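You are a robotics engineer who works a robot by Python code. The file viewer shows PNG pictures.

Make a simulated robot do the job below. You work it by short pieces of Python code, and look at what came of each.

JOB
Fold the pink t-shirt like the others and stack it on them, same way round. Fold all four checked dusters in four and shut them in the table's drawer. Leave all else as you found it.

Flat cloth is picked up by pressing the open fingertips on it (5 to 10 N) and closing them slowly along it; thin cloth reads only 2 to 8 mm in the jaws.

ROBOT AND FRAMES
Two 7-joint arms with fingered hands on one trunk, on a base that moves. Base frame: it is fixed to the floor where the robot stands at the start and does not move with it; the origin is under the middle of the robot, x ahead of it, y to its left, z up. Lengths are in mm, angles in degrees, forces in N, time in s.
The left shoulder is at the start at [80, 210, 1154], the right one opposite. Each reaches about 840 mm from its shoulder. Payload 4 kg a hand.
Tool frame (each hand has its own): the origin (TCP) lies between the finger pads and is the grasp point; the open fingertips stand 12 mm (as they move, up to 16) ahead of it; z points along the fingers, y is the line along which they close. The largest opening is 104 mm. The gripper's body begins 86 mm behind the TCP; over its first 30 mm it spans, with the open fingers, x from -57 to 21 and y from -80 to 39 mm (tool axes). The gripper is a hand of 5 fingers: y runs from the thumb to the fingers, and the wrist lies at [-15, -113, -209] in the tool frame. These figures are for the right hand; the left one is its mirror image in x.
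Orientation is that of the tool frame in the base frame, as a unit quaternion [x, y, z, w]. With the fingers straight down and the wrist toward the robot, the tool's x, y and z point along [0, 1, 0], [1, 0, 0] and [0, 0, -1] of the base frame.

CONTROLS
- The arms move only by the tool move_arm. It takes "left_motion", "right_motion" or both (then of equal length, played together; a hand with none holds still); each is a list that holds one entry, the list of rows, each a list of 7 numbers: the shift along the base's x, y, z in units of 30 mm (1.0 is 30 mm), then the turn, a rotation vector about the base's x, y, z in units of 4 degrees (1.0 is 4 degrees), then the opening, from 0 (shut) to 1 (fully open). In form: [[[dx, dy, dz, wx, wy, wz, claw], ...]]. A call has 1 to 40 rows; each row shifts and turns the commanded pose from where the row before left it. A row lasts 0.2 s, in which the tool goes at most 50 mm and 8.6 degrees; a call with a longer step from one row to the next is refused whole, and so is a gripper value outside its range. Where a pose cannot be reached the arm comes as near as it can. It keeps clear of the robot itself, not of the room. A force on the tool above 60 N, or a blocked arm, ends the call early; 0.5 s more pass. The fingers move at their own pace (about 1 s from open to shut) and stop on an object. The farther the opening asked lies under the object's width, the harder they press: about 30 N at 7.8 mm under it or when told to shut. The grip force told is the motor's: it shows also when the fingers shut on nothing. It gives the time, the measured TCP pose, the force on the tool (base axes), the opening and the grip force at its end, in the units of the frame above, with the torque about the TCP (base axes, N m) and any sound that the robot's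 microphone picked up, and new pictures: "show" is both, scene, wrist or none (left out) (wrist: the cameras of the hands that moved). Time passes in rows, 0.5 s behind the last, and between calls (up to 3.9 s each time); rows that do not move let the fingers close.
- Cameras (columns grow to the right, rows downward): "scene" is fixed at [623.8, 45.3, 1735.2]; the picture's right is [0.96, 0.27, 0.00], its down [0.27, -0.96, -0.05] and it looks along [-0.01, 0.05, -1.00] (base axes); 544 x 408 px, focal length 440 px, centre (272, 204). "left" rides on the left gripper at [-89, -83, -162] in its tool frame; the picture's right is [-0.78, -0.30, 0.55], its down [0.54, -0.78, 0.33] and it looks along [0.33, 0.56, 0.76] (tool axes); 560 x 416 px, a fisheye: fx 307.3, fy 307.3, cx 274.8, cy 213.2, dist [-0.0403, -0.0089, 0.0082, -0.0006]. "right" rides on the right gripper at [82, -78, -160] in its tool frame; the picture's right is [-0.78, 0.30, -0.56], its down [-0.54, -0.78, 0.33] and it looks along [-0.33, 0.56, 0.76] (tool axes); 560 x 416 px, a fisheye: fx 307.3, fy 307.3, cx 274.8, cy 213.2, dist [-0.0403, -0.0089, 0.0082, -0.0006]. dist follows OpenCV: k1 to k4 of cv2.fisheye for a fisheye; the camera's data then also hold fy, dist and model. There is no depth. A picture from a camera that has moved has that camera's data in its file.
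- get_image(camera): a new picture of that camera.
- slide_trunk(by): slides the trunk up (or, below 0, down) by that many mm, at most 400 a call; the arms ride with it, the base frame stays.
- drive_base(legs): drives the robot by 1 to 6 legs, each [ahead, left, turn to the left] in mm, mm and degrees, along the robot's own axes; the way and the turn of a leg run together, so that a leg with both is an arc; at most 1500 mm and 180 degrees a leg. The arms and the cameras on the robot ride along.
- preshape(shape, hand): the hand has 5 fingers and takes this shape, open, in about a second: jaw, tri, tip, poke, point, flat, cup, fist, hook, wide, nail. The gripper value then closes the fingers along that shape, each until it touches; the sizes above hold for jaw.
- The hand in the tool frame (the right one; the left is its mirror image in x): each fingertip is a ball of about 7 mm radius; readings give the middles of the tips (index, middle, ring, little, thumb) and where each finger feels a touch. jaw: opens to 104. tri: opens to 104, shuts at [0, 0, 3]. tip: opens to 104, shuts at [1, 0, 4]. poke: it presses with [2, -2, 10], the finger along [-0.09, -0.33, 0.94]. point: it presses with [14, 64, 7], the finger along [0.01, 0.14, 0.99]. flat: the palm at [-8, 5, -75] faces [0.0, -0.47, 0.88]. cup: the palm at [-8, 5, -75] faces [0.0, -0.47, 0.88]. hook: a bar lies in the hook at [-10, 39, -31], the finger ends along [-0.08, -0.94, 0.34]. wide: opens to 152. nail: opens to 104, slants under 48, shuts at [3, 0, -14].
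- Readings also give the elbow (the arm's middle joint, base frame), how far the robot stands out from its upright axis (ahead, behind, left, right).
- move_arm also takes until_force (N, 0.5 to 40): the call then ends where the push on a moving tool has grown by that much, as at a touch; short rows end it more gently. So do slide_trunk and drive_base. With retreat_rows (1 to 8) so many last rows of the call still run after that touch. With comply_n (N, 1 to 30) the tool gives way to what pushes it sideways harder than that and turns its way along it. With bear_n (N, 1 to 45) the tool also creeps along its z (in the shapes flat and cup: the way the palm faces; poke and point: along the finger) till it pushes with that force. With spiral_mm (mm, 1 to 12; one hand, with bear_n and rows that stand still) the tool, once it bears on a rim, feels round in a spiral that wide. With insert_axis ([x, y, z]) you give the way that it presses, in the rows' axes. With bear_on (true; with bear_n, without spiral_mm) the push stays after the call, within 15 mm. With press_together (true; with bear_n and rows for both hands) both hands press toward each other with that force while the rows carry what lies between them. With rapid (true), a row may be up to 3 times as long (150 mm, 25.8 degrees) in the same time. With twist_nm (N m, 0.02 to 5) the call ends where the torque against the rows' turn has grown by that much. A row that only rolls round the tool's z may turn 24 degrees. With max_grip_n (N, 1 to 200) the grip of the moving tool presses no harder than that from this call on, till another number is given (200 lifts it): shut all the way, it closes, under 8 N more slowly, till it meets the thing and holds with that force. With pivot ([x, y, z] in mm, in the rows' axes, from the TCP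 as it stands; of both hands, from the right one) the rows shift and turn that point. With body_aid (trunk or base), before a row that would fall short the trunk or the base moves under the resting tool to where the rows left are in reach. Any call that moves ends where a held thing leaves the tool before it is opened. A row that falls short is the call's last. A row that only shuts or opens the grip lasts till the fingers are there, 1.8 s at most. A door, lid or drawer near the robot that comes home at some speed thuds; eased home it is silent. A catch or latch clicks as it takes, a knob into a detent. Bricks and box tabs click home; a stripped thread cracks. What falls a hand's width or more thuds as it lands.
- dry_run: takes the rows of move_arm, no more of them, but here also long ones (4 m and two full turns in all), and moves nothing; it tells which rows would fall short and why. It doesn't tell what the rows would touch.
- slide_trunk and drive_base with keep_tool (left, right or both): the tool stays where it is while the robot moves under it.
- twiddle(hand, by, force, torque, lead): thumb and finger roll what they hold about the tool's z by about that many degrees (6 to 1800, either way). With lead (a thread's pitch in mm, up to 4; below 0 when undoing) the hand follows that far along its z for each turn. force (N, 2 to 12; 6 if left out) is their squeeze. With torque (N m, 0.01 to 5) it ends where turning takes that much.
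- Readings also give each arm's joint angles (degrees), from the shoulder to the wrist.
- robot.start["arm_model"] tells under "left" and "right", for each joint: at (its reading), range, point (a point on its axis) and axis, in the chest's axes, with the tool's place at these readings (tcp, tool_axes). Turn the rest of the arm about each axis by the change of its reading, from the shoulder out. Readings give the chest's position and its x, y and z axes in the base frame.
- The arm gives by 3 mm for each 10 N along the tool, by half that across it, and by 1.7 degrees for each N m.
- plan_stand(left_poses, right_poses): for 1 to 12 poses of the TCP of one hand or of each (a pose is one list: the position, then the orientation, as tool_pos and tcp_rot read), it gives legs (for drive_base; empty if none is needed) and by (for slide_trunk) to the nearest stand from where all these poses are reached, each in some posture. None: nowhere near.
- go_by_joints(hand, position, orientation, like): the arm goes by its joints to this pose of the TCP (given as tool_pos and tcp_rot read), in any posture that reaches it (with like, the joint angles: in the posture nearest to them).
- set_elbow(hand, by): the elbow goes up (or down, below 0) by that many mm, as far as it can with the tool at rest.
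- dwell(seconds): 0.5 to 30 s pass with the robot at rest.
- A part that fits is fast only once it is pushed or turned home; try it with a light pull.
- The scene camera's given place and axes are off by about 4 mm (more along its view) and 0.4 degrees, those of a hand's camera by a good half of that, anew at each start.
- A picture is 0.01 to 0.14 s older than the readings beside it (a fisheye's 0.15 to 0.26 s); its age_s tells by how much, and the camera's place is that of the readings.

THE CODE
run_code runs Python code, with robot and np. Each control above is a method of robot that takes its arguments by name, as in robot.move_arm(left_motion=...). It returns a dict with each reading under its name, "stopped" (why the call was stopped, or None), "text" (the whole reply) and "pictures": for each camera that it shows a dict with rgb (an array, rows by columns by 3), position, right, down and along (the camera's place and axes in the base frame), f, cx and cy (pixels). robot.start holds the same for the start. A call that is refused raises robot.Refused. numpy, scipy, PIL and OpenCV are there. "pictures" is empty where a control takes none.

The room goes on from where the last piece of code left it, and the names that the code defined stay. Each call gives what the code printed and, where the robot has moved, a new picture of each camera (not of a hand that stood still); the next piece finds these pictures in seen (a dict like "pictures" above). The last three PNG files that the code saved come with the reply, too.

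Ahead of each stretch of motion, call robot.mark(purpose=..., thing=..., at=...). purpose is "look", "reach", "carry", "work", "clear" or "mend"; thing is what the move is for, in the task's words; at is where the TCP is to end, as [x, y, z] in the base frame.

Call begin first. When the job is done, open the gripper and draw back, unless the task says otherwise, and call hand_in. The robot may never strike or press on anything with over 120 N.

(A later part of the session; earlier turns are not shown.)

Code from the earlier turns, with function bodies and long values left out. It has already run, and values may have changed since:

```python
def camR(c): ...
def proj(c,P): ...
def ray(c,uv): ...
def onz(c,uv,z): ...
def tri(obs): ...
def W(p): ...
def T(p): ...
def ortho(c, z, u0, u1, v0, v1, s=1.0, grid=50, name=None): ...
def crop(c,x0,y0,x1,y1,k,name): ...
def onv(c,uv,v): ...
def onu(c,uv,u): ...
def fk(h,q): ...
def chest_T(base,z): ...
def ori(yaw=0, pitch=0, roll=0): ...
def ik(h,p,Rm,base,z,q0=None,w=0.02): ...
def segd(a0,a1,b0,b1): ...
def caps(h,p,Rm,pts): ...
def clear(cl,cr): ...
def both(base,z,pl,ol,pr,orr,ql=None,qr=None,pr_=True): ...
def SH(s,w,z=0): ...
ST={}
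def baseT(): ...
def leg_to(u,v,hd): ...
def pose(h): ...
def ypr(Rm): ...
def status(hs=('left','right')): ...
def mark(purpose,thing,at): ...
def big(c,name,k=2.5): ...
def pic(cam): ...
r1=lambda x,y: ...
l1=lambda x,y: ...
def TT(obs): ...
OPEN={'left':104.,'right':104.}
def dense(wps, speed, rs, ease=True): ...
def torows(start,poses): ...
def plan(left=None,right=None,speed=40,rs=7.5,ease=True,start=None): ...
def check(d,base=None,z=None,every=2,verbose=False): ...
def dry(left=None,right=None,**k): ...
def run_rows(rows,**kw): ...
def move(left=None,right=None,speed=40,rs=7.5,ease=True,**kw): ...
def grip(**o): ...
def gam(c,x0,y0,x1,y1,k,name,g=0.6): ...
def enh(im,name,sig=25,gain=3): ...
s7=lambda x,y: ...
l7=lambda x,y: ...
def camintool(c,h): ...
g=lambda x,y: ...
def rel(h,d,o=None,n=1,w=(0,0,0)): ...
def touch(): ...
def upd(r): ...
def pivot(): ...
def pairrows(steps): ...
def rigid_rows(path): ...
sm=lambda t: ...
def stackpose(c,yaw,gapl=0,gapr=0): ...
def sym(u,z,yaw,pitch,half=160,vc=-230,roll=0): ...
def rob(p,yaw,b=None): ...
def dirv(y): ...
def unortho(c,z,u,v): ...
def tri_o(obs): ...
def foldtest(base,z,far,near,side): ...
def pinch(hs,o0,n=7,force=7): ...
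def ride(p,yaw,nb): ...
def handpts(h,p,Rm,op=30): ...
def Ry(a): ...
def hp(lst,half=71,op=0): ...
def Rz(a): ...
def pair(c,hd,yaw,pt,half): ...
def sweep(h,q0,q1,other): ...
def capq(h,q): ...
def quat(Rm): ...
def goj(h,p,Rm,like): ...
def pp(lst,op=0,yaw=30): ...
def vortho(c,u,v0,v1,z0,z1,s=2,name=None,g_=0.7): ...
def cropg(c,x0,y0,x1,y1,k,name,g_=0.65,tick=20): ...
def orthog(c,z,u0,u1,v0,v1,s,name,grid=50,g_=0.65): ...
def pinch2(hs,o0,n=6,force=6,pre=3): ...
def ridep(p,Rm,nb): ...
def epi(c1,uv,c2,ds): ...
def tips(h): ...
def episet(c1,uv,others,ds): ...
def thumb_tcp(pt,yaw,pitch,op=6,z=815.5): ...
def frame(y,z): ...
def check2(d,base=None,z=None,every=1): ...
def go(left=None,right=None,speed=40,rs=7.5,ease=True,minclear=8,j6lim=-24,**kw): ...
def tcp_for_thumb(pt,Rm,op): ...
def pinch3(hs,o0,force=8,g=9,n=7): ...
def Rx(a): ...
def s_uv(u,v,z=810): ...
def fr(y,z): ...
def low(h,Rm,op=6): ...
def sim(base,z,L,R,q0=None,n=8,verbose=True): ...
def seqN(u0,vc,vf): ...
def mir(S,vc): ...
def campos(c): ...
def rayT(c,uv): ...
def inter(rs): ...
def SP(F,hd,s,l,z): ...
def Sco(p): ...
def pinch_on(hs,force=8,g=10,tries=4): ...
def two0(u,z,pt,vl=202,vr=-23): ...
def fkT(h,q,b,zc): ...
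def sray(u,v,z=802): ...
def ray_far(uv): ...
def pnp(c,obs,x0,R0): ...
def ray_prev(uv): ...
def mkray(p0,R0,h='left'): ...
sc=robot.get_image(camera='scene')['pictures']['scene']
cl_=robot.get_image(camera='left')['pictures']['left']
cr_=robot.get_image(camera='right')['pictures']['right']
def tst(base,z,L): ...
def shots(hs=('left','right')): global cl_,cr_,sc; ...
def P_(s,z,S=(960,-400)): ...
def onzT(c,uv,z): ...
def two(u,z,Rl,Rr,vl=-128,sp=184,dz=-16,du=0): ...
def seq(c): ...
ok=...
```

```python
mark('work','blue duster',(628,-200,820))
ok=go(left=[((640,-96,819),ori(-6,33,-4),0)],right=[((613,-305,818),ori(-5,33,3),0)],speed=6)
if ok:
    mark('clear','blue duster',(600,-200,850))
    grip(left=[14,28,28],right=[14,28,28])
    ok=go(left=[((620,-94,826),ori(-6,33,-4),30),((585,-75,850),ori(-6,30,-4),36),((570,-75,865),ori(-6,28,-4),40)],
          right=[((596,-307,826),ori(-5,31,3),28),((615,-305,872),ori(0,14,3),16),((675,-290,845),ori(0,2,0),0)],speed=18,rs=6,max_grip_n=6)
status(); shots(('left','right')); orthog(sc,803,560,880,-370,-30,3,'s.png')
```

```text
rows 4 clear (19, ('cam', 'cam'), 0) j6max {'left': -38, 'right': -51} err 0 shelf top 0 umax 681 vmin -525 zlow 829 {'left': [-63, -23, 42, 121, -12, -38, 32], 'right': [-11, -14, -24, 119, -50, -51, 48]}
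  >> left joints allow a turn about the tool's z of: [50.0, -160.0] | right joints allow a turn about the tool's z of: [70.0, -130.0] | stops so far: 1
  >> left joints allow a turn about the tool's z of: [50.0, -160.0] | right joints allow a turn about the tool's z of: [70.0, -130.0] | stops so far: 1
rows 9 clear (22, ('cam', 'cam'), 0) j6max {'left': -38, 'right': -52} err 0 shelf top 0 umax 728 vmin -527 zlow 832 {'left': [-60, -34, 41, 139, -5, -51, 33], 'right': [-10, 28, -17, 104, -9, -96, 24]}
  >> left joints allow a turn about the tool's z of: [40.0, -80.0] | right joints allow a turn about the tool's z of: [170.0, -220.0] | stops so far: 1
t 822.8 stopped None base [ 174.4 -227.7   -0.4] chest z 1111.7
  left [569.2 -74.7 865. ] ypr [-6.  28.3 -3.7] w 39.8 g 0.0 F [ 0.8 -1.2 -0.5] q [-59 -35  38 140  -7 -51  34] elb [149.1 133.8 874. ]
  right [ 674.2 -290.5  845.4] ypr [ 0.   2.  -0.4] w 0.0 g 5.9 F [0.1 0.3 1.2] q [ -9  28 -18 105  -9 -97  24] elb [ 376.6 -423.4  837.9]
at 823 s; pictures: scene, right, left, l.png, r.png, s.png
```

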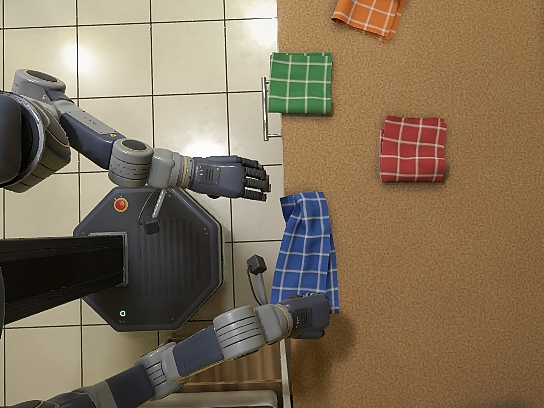

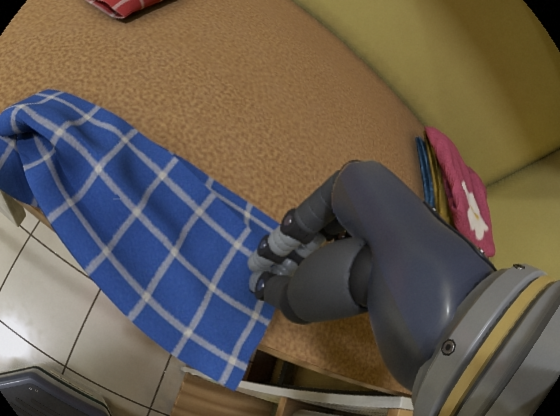

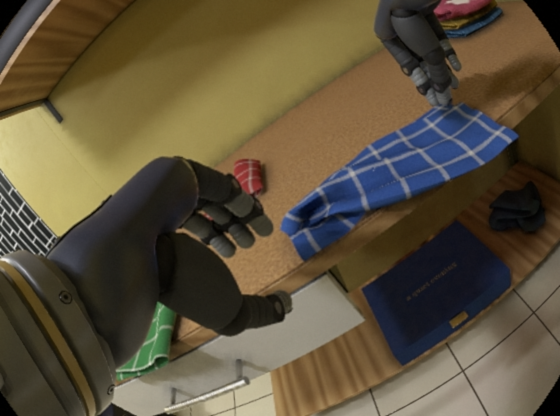

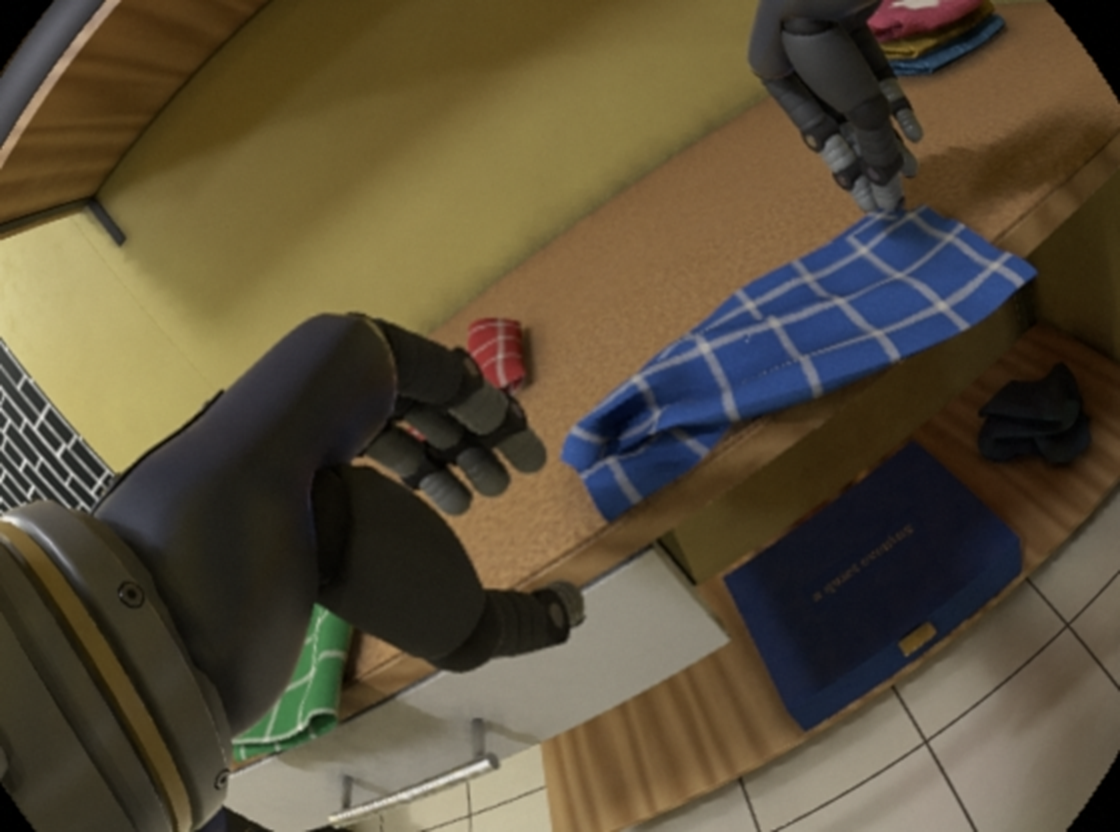

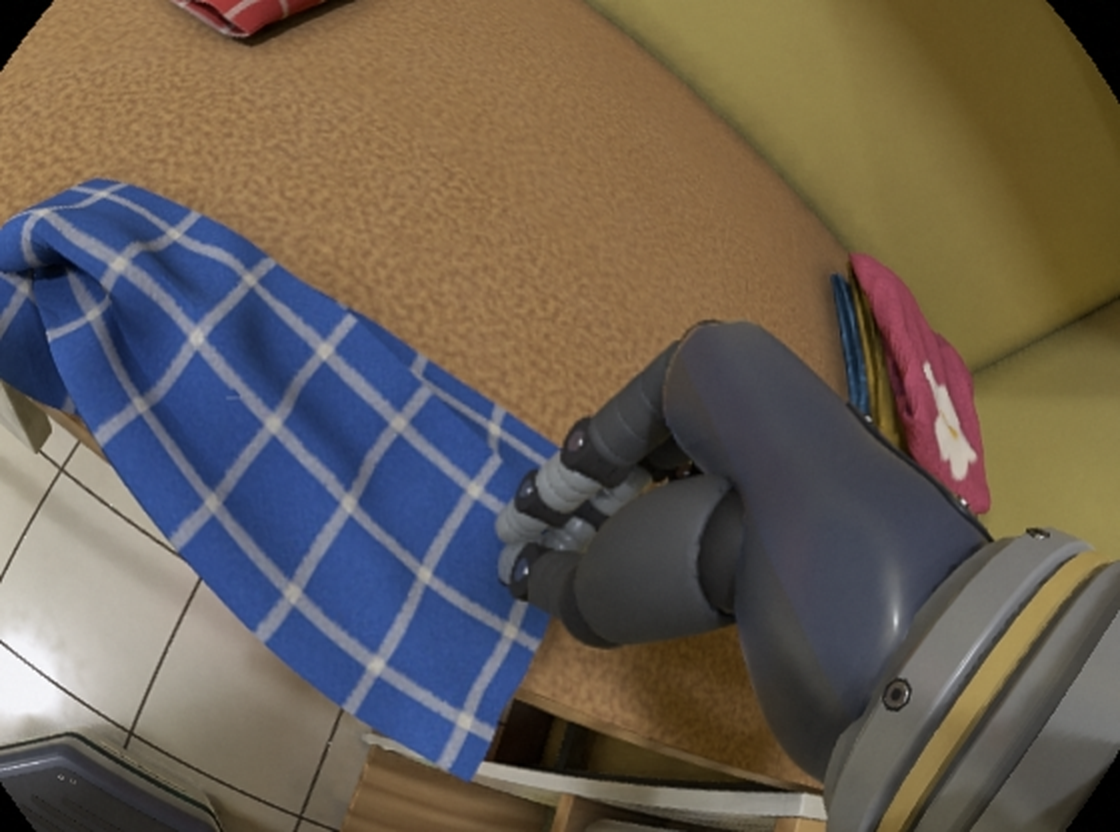

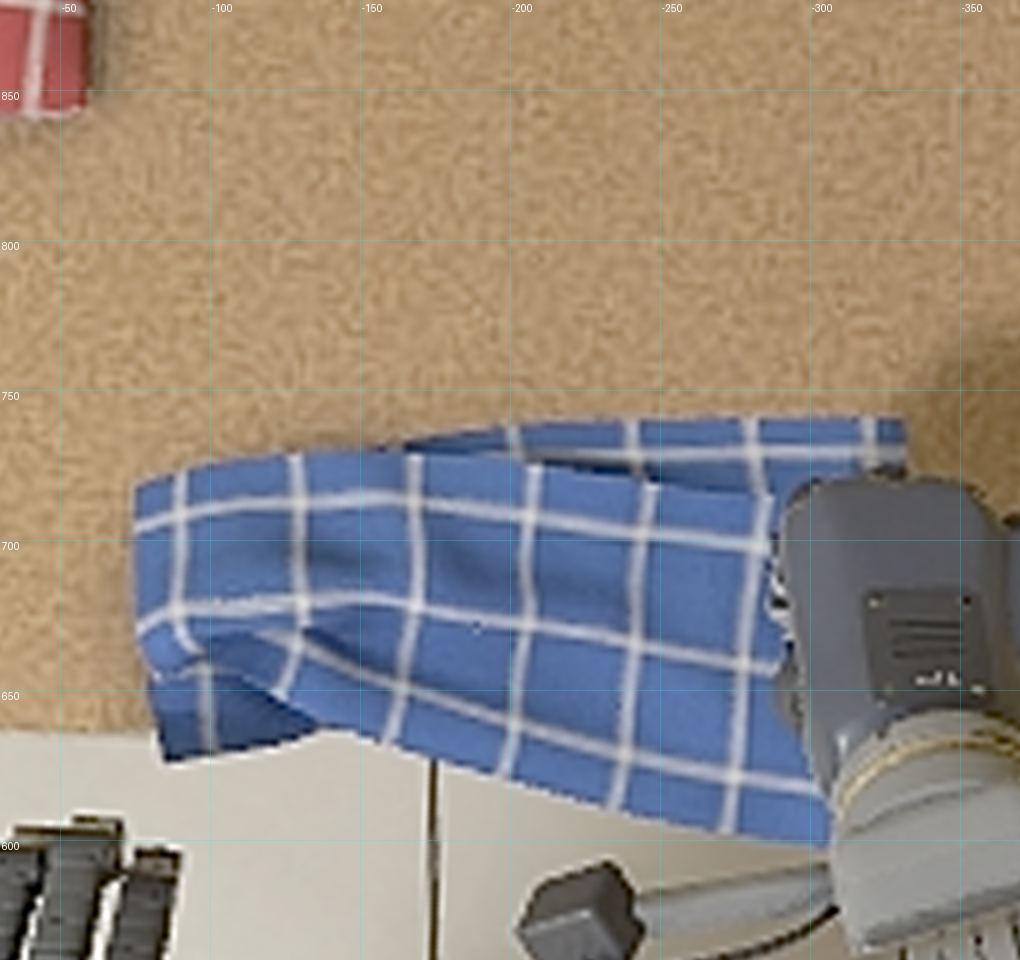

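```python
mark('work','blue duster',(709,-288,813))
ok=go(right=[((679,-288,816),ori(0,1.5,0),0)],speed=12)
if ok:
    rows=rel('right',(0,0,0),0,3)+rel('right',(29,1,0),0,6)
    upd(robot.move_arm(right_motion=[rows],bear_n=4.5,bear_on=True)); status()
    shots(('right',)); orthog(sc,803,560,880,-370,-30,3,'s.png')
```

```text
rows 4 clear (97, ('hand', 'cam'), 3) j6max {'right': -91} err 0 shelf top 0 umax 732 vmin -501 zlow 831 {'right': [-9, 25, -19, 101, -9, -91, 25]}
  >> right joints allow a turn about the tool's z of: [170.0, -210.0] | stops so far: 1
t 826.2 stopped None base [ 174.4 -227.7   -0.4] chest z 1111.7
  left [569.2 -74.6 864.9] ypr [-5.9 28.3 -3.8] w 39.8 g 0.2 F [ 0.7 -0.1  0.2] q [-59 -34  38 140  -7 -51  34] elb [149.1 133.8 873. ]
  right [ 707.9 -286.8  812.7] ypr [0.1 1.5 0.1] w 0.0 g 5.7 F [-3.6  0.4  2.3] q [ -9  29 -18  96  -8 -88  24] elb [ 379.5 -424.3  839. ]
at 826 s; pictures: scene, right, r.png, s.png
```

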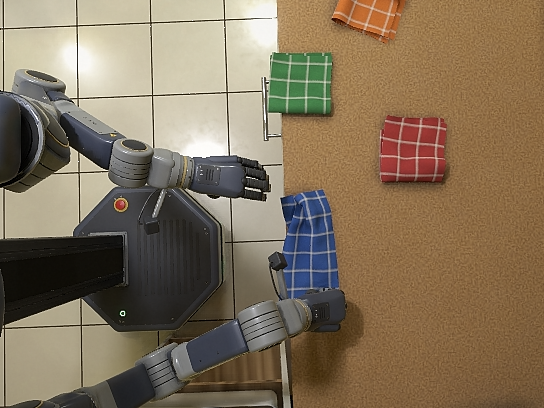

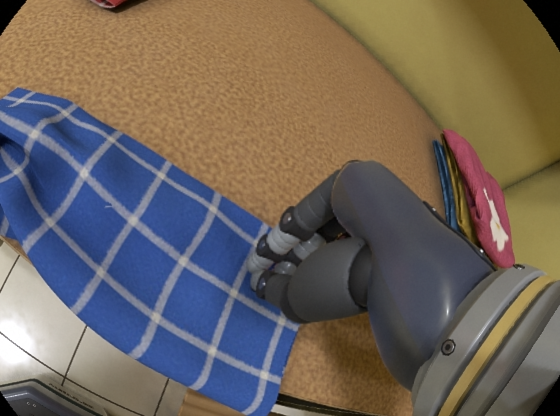

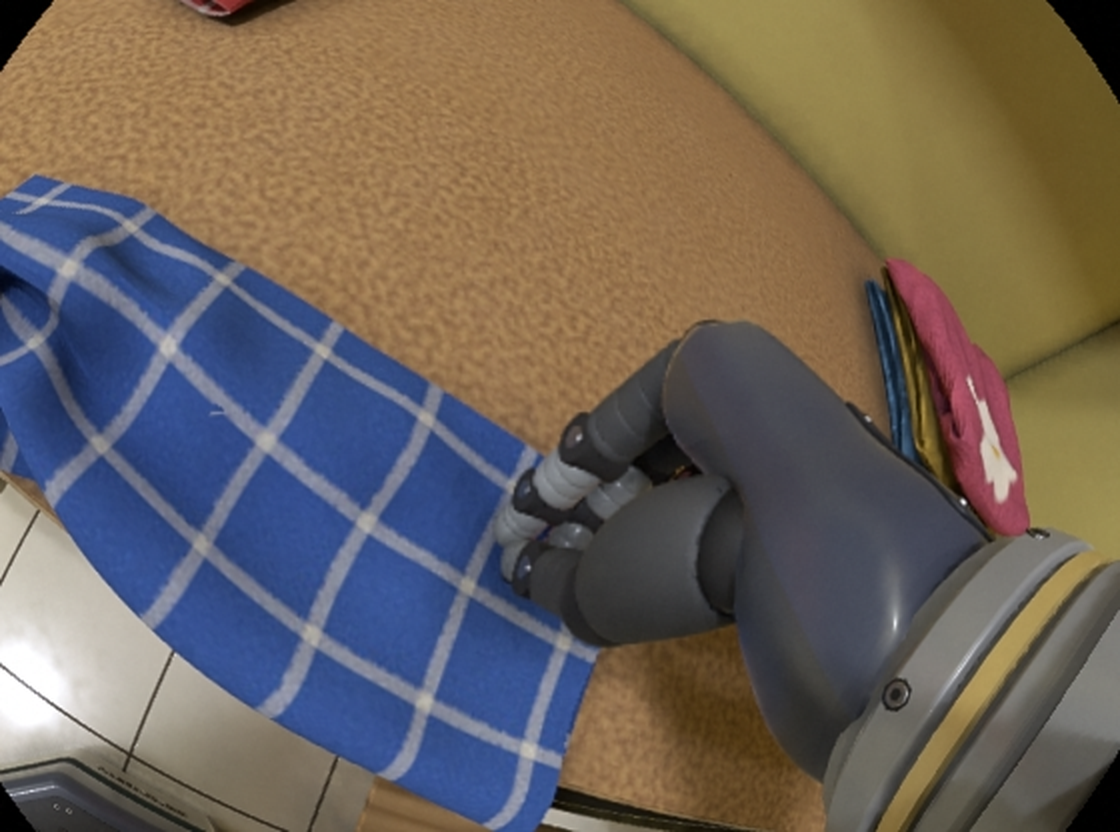

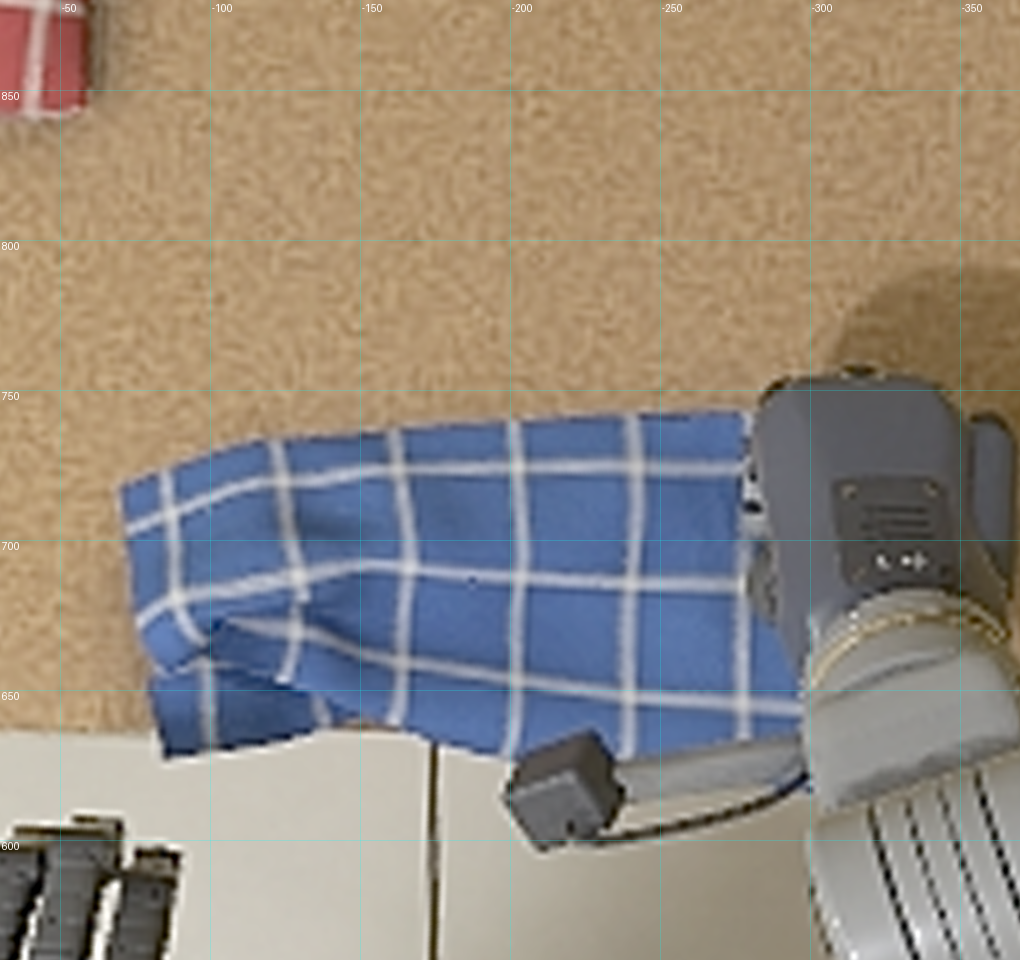

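```python
mark('reach','blue duster',(596,-308,812))
Rdog=fr((.92,-.32,.22),(.37,.62,-.69))
ok=go(right=[((708,-292,850),ori(0,2,4),0),((712,-390,890),ori(0,4,28),24),((705,-455,900),ori(0,8,42),34),((705,-455,900),ori(0,8,42),34)],
      left=[((569,-80,862),ori(-6,29,-3),40),((574,-150,845),ori(-5,32,-2),44),((584,-255,822),ori(-4,35,0),44),((592,-306,810),ori(-4,35,0),44)],speed=28,rs=6)
status(); shots(('left','right')); orthog(sc,803,560,880,-370,-30,3,'s.png'); print(tips('left'))
```

```text
rows 13 clear (32, ('cam', 'up'), 12) j6max {'left': -50, 'right': -90} err 0 shelf top 0 umax 764 vmin -658 zlow 844 {'left': [-69, 5, 6, 102, -62, -68, 63], 'right': [17, 30, 13, 96, 47, -93, -1]}
  >> left joints allow a turn about the tool's z of: [300.0, -150.0] | right joints allow a turn about the tool's z of: [60.0, -120.0] | stops so far: 1
t 830.0 stopped None base [ 174.4 -227.7   -0.4] chest z 1111.7
  left [ 592.6 -306.1  810.4] ypr [-4.  34.6 -0. ] w 44.0 g 0.1 F [0.8 0.9 1.7] q [-64   5   0 102 -62 -69  63] elb [257.4 -22.8 811. ]
  right [ 705.9 -454.9  898.5] ypr [-0.3  7.6 42.2] w 31.2 g 0.1 F [-1.6  0.8 -0.3] q [ 18  29  13  96  47 -94  -1] elb [ 377.8 -472.1  841. ]
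[array([ 617.5, -314. ,  823.6]), array([ 618.7, -296.9,  823.6]), array([ 618.9, -280.8,  826.8]), array([ 613.9, -265.9,  837.5]), array([ 570.7, -304.5,  791.5])]
at 830 s; pictures: scene, right, left, l.png, r.png, s.png
```

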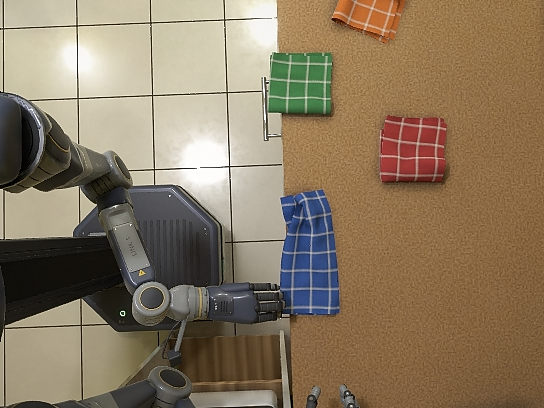

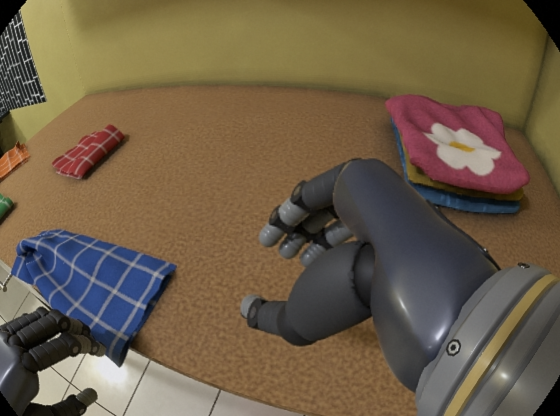

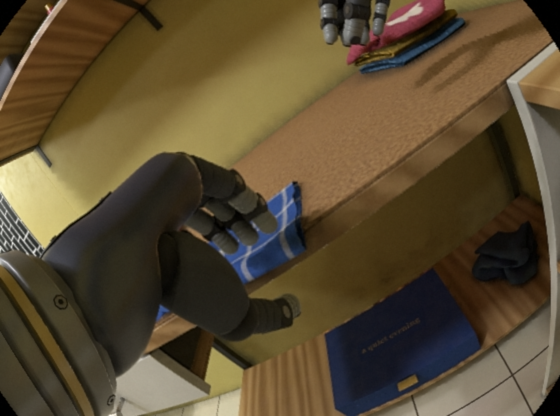

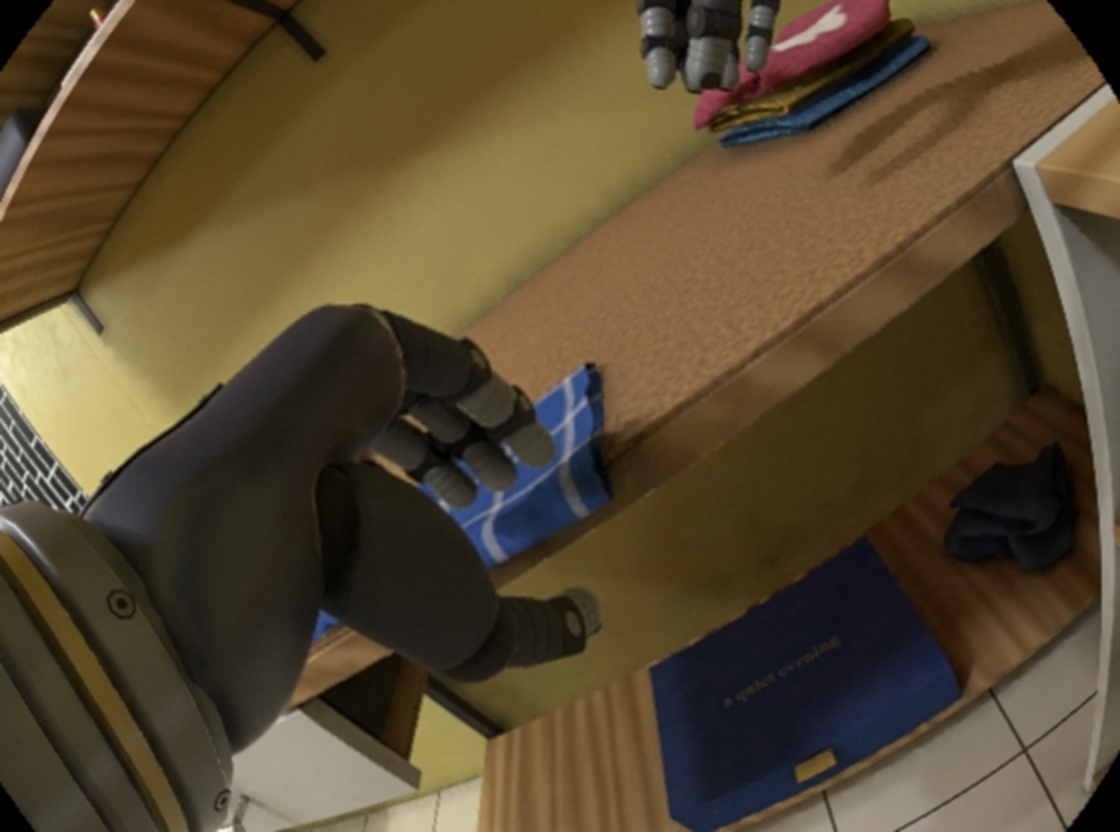

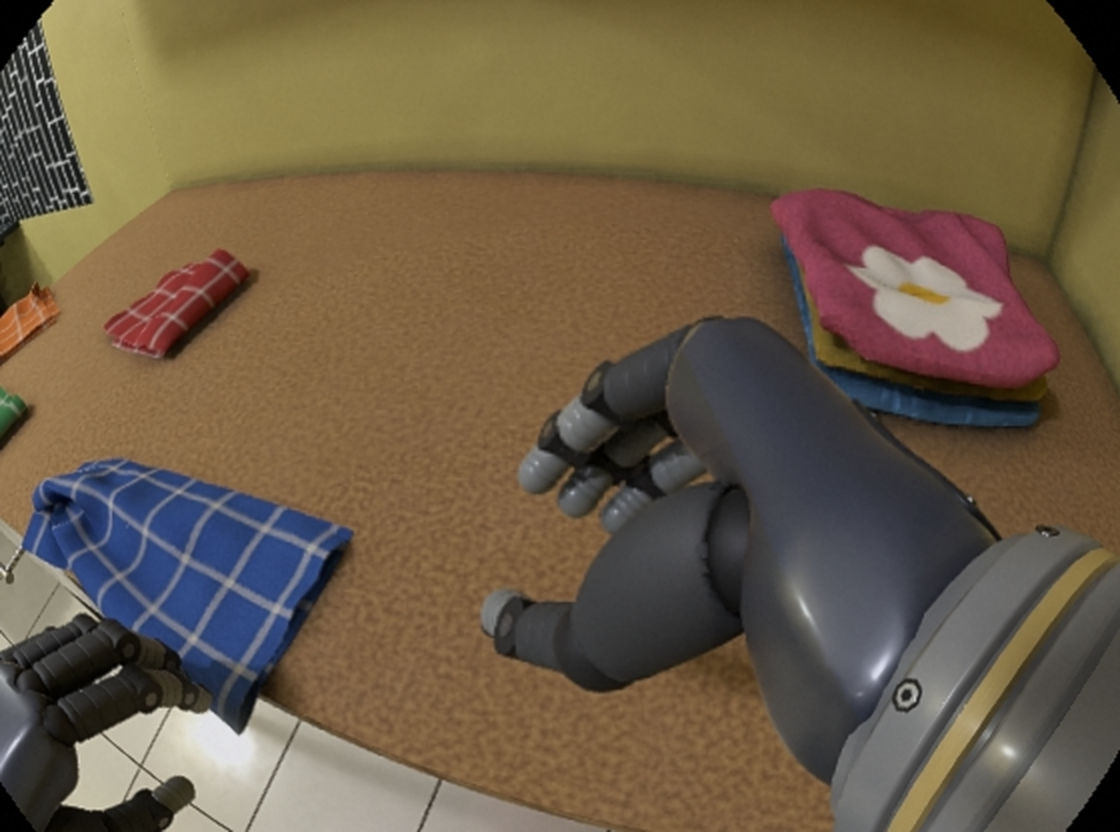

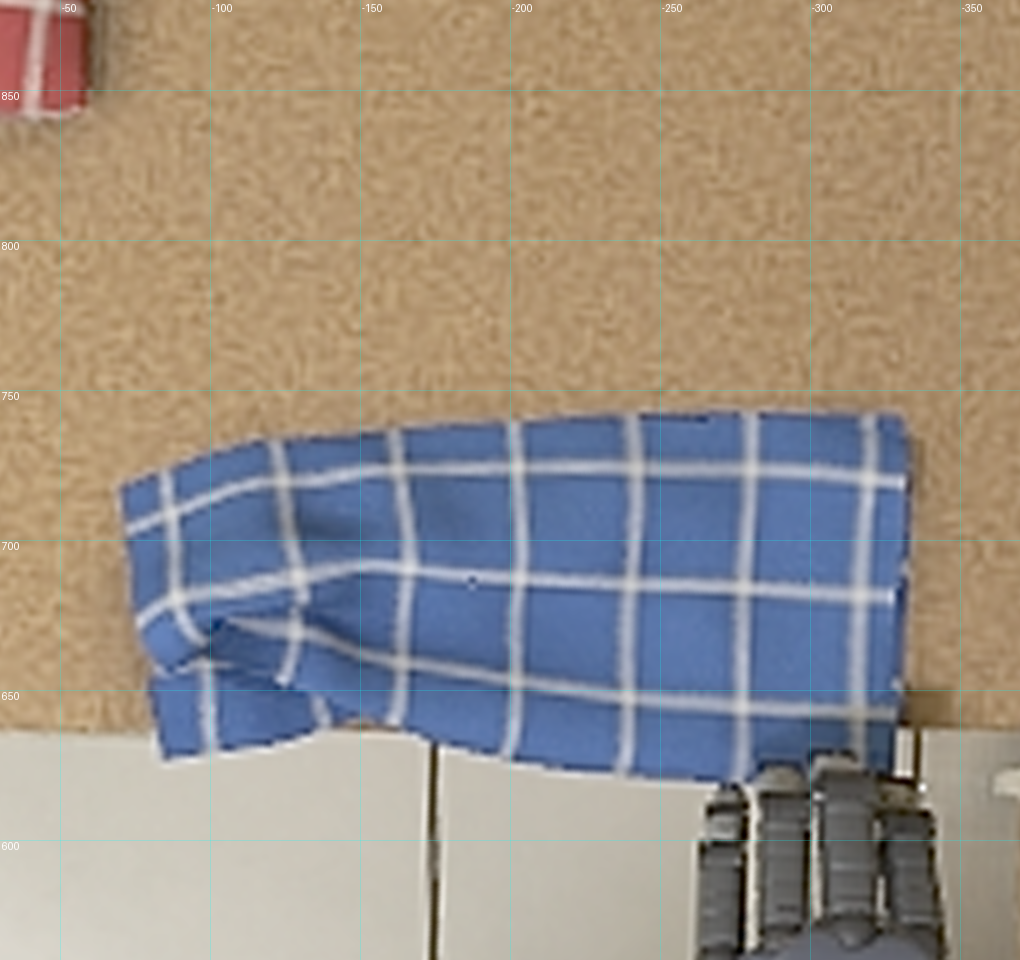

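```python
mark('reach','blue duster',(636,-305,814))
ok=go(left=[((610,-305,808),ori(-4,35,0),44),((628,-305,805),ori(-4,35,0),44)],speed=10)
if ok:
    L=[rel('left',(8/6,0,9/6),o,1)[0] for o in (37,29,22,14,7,0)]+rel('left',(0,0,0),0,2)
    upd(robot.move_arm(left_motion=[L],max_grip_n=15)); OPEN['left']=0
    status(['left']); print(ST['left_fingertips'])
    shots(()); cropg(cl_,200,170,380,330,6,'a.png',g_=0.5); cropg(cr_,20,220,200,400,5,'b.png',g_=0.55)
```

```text
rows 5 clear (35, ('cam', 'up'), 0) j6max {'left': -62} err 0 shelf top 0 umax 657 vmin -402 zlow 815 {'left': [-60, 8, 4, 98, -60, -62, 61]}
  >> left joints allow a turn about the tool's z of: [290.0, -150.0] | stops so far: 1
t 833.4 stopped None base [ 174.4 -227.7   -0.4] chest z 1111.7
  left [ 636.4 -305.1  814.1] ypr [-4.1 35.  -0.1] w 0.0 g 0.0 F [0.  0.4 0.4] q [-60   9   4  98 -59 -62  58] elb [267.1 -41.6 812. ]
[[-5.9, 5.0, 5.4], [10.6, 5.2, 3.9], [27.3, 0.1, 0.2], [42.1, 3.0, -11.9], [-0.2, -11.1, 2.8]]
at 833 s; pictures: scene, left, s.png, a.png, b.png
```

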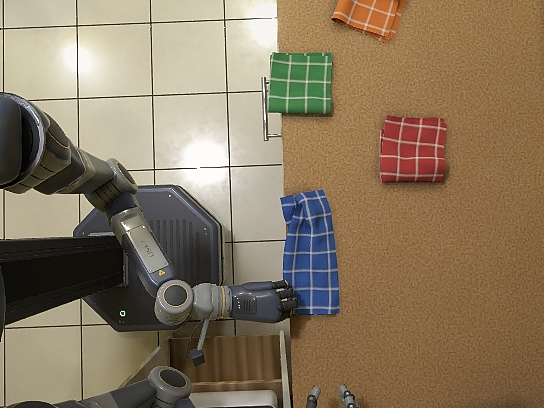

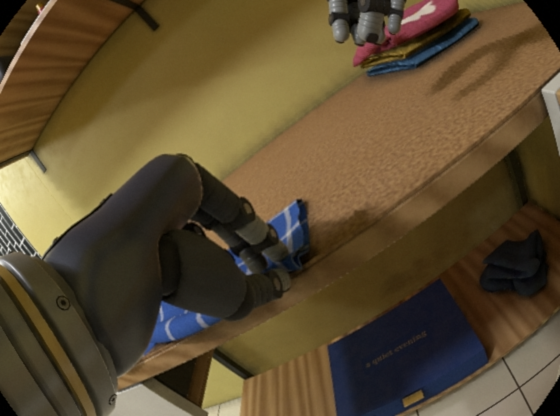

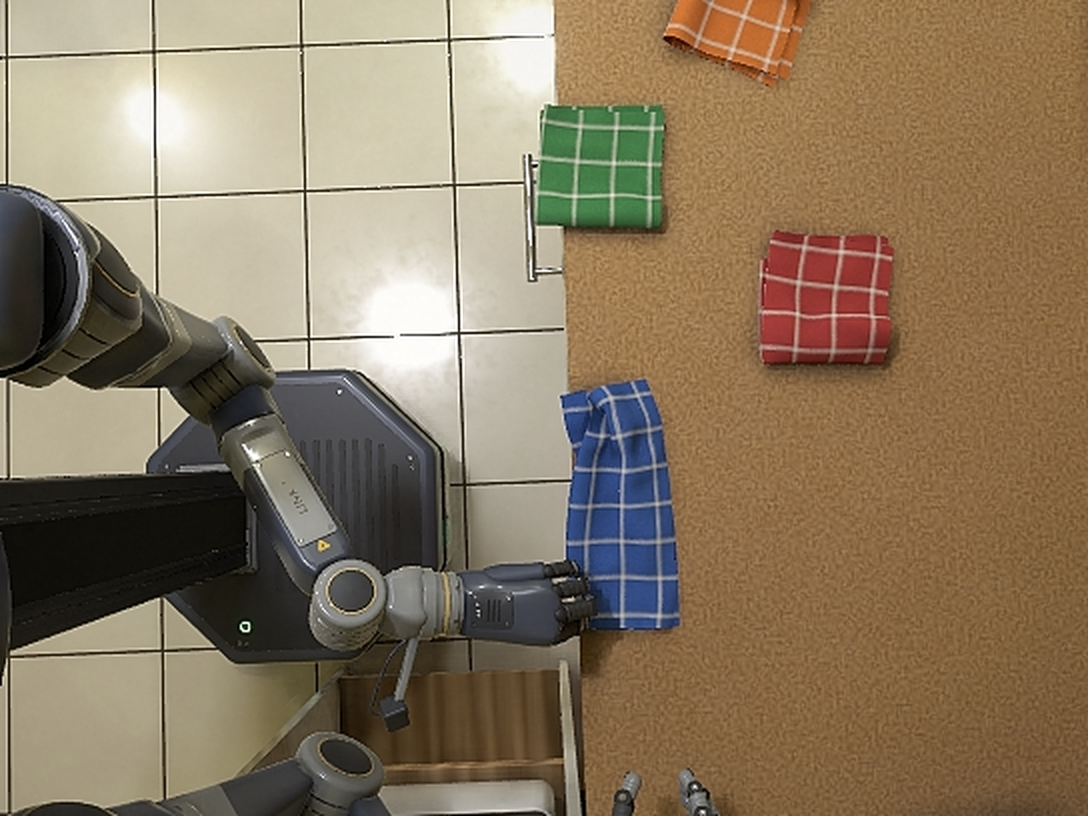

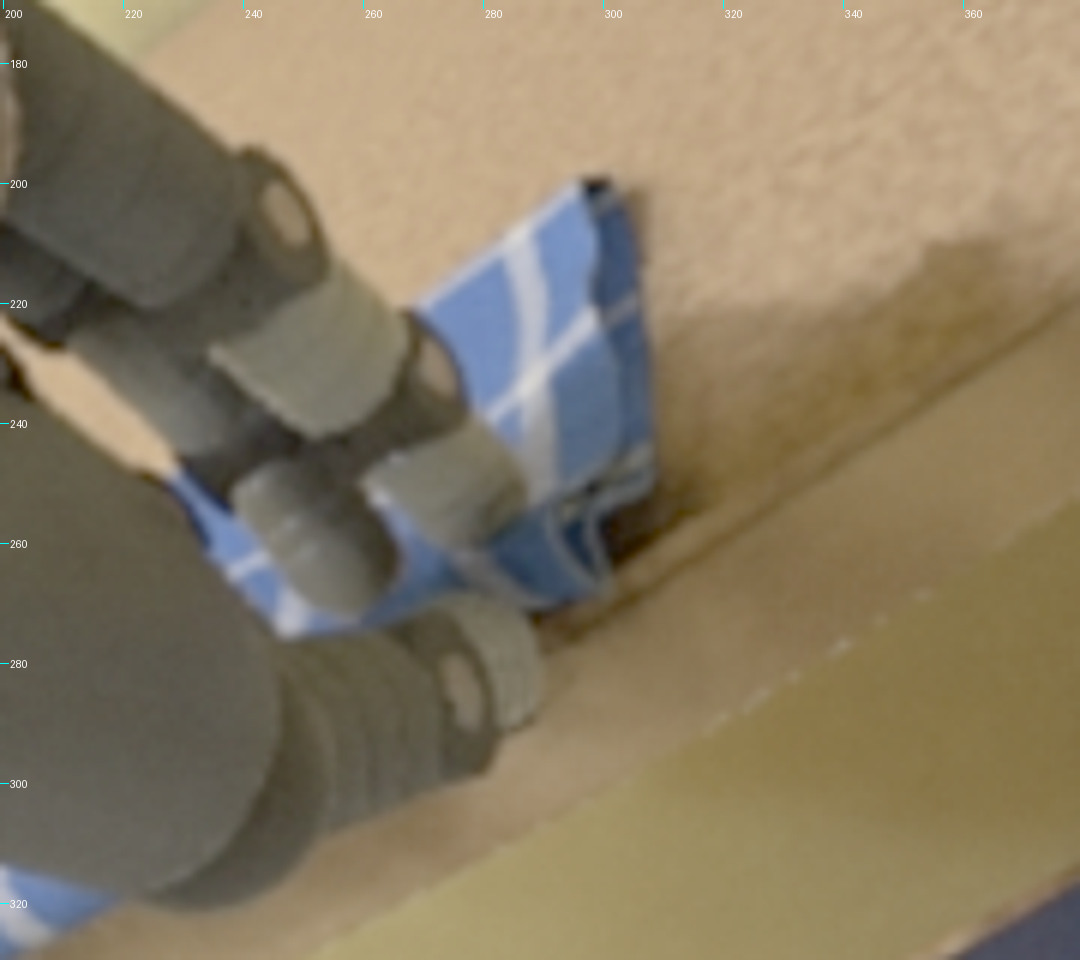

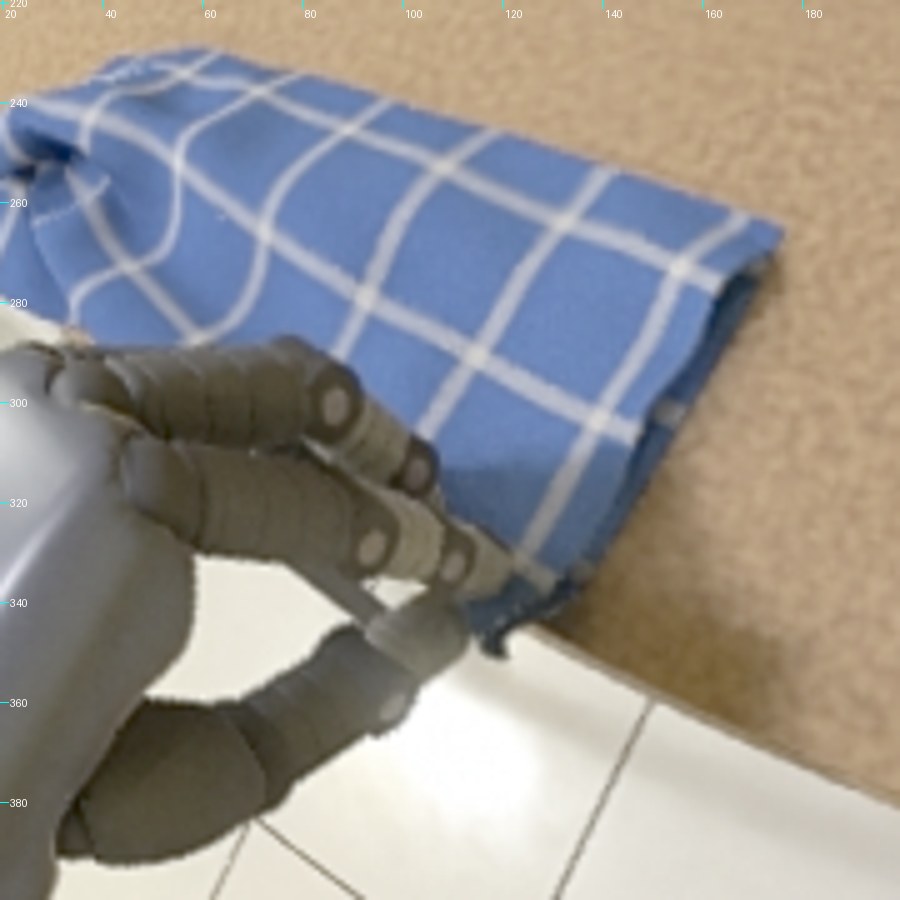

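```python
grip(left=[0,0],max_grip_n=15); status(['left']); print(ST['left_fingertips']); print({k:v for k,v in ST.items() if 'touch' in k or 'feel' in k})
shots(()); cropg(cl_,220,210,330,310,9,'a.png',g_=0.5,tick=10); cropg(cr_,70,300,160,380,10,'b.png',g_=0.55,tick=10)
```

```text
>> left joints allow a turn about the tool's z of: [280.0, -150.0] | stops so far: 1
t 834.6 stopped None base [ 174.4 -227.8   -0.4] chest z 1111.7
  left [ 635.5 -305.8  814.5] ypr [-4.1 35.  -0.1] w 0.0 g 15.0 F [-2.1 -0.6  0.6] q [-60   9   3  98 -59 -62  58] elb [267.1 -41.6 812. ]
[[-8.7, 0.3, 3.0], [11.0, 3.5, 5.2], [27.4, -1.0, 0.2], [42.5, 1.8, -11.9], [3.5, -7.7, 2.9]]
{}
at 835 s; pictures: scene, s.png, a.png, b.png
```

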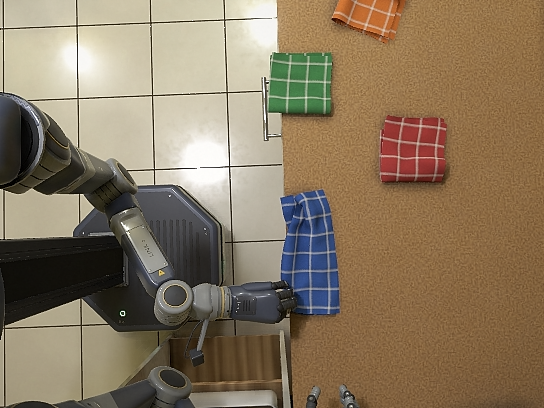

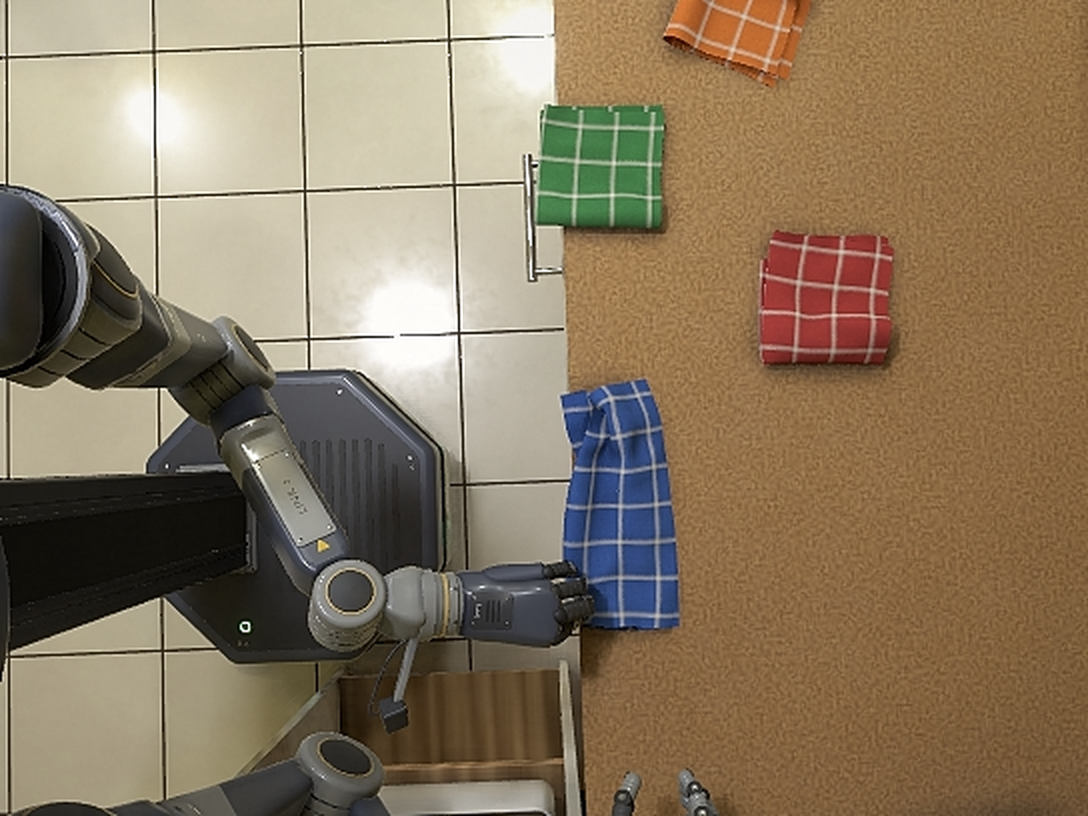

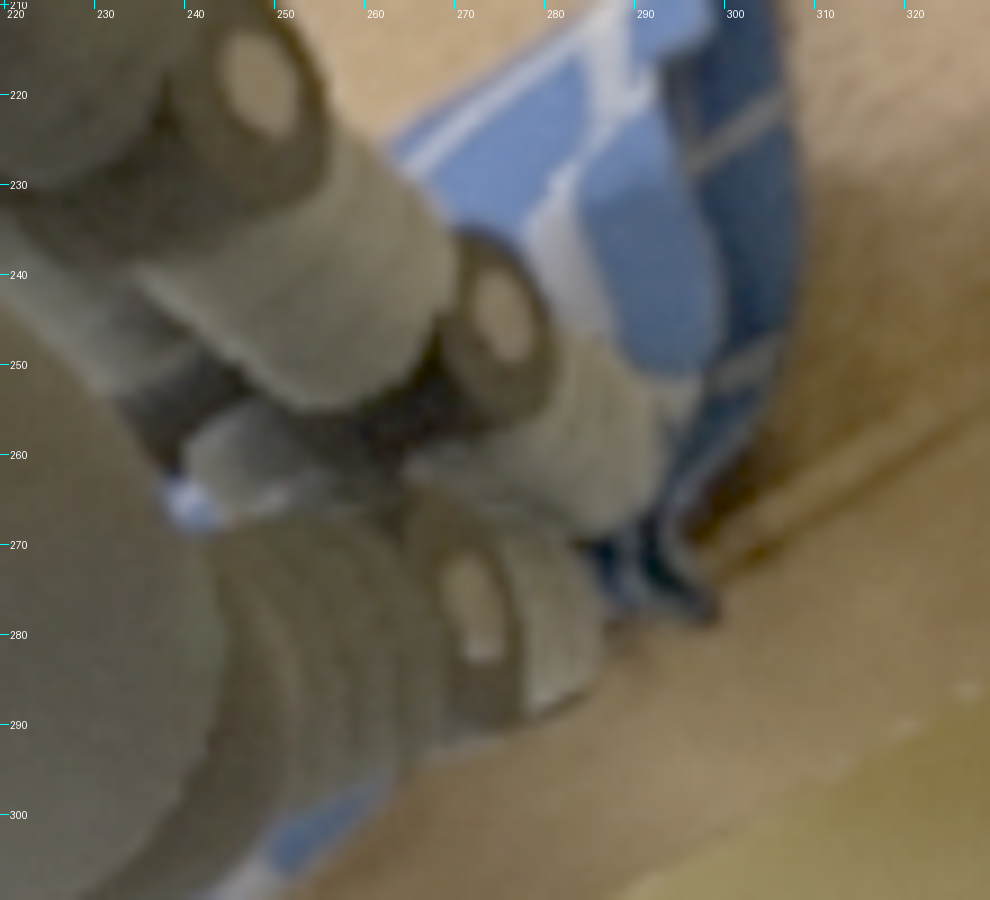

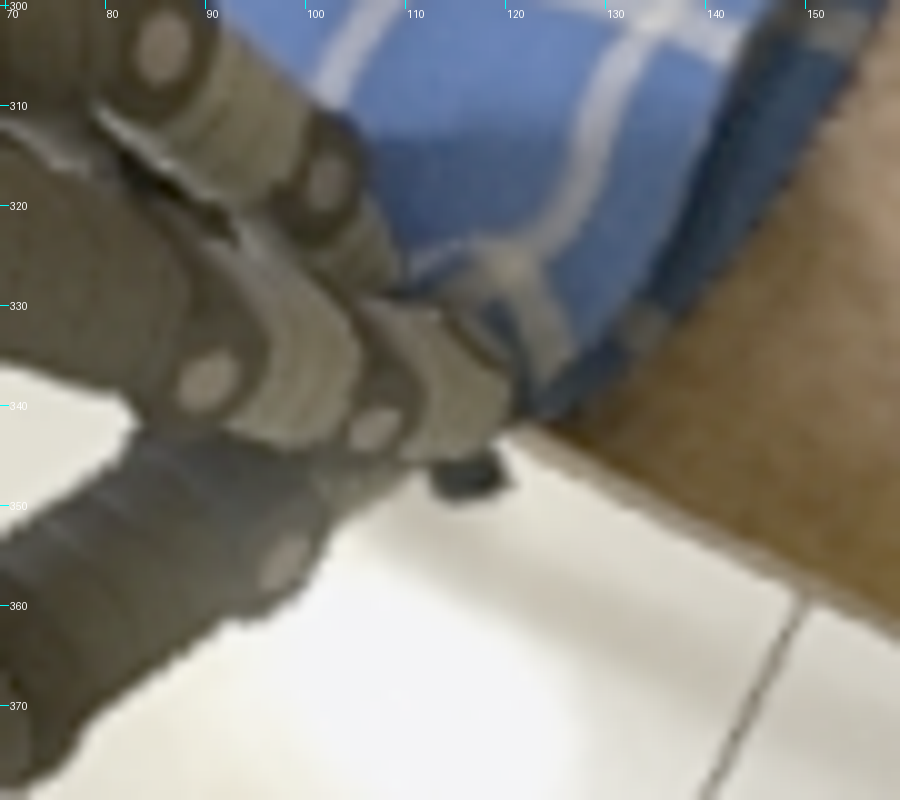

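```python
mark('work','blue duster',(637,-295,845))
ok=go(left=[((637,-297,845),ori(0,30,-10),0)],speed=10)
status(['left']); shots(()); cropg(cl_,200,170,380,330,6,'a.png',g_=0.5); cropg(cr_,20,220,200,400,5,'b.png',g_=0.55)
```

```text
rows 5 clear (67, ('cam', 'up'), 0) j6max {'left': -62} err 0 shelf top 0 umax 666 vmin -398 zlow 829 {'left': [-56, 10, 6, 106, -44, -63, 51]}
  >> left joints allow a turn about the tool's z of: [280.0, -170.0] | stops so far: 1
t 836.3 stopped None base [ 174.4 -227.7   -0.4] chest z 1111.7
  left [ 637.5 -296.9  844.5] ypr [-0.1 30.3 -9.5] w 0.0 g 14.8 F [1.1 0.1 0.9] q [-57  10   6 106 -46 -64  51] elb [269.9 -45.7 813. ]
at 836 s; pictures: scene, left, s.png, a.png, b.png
```

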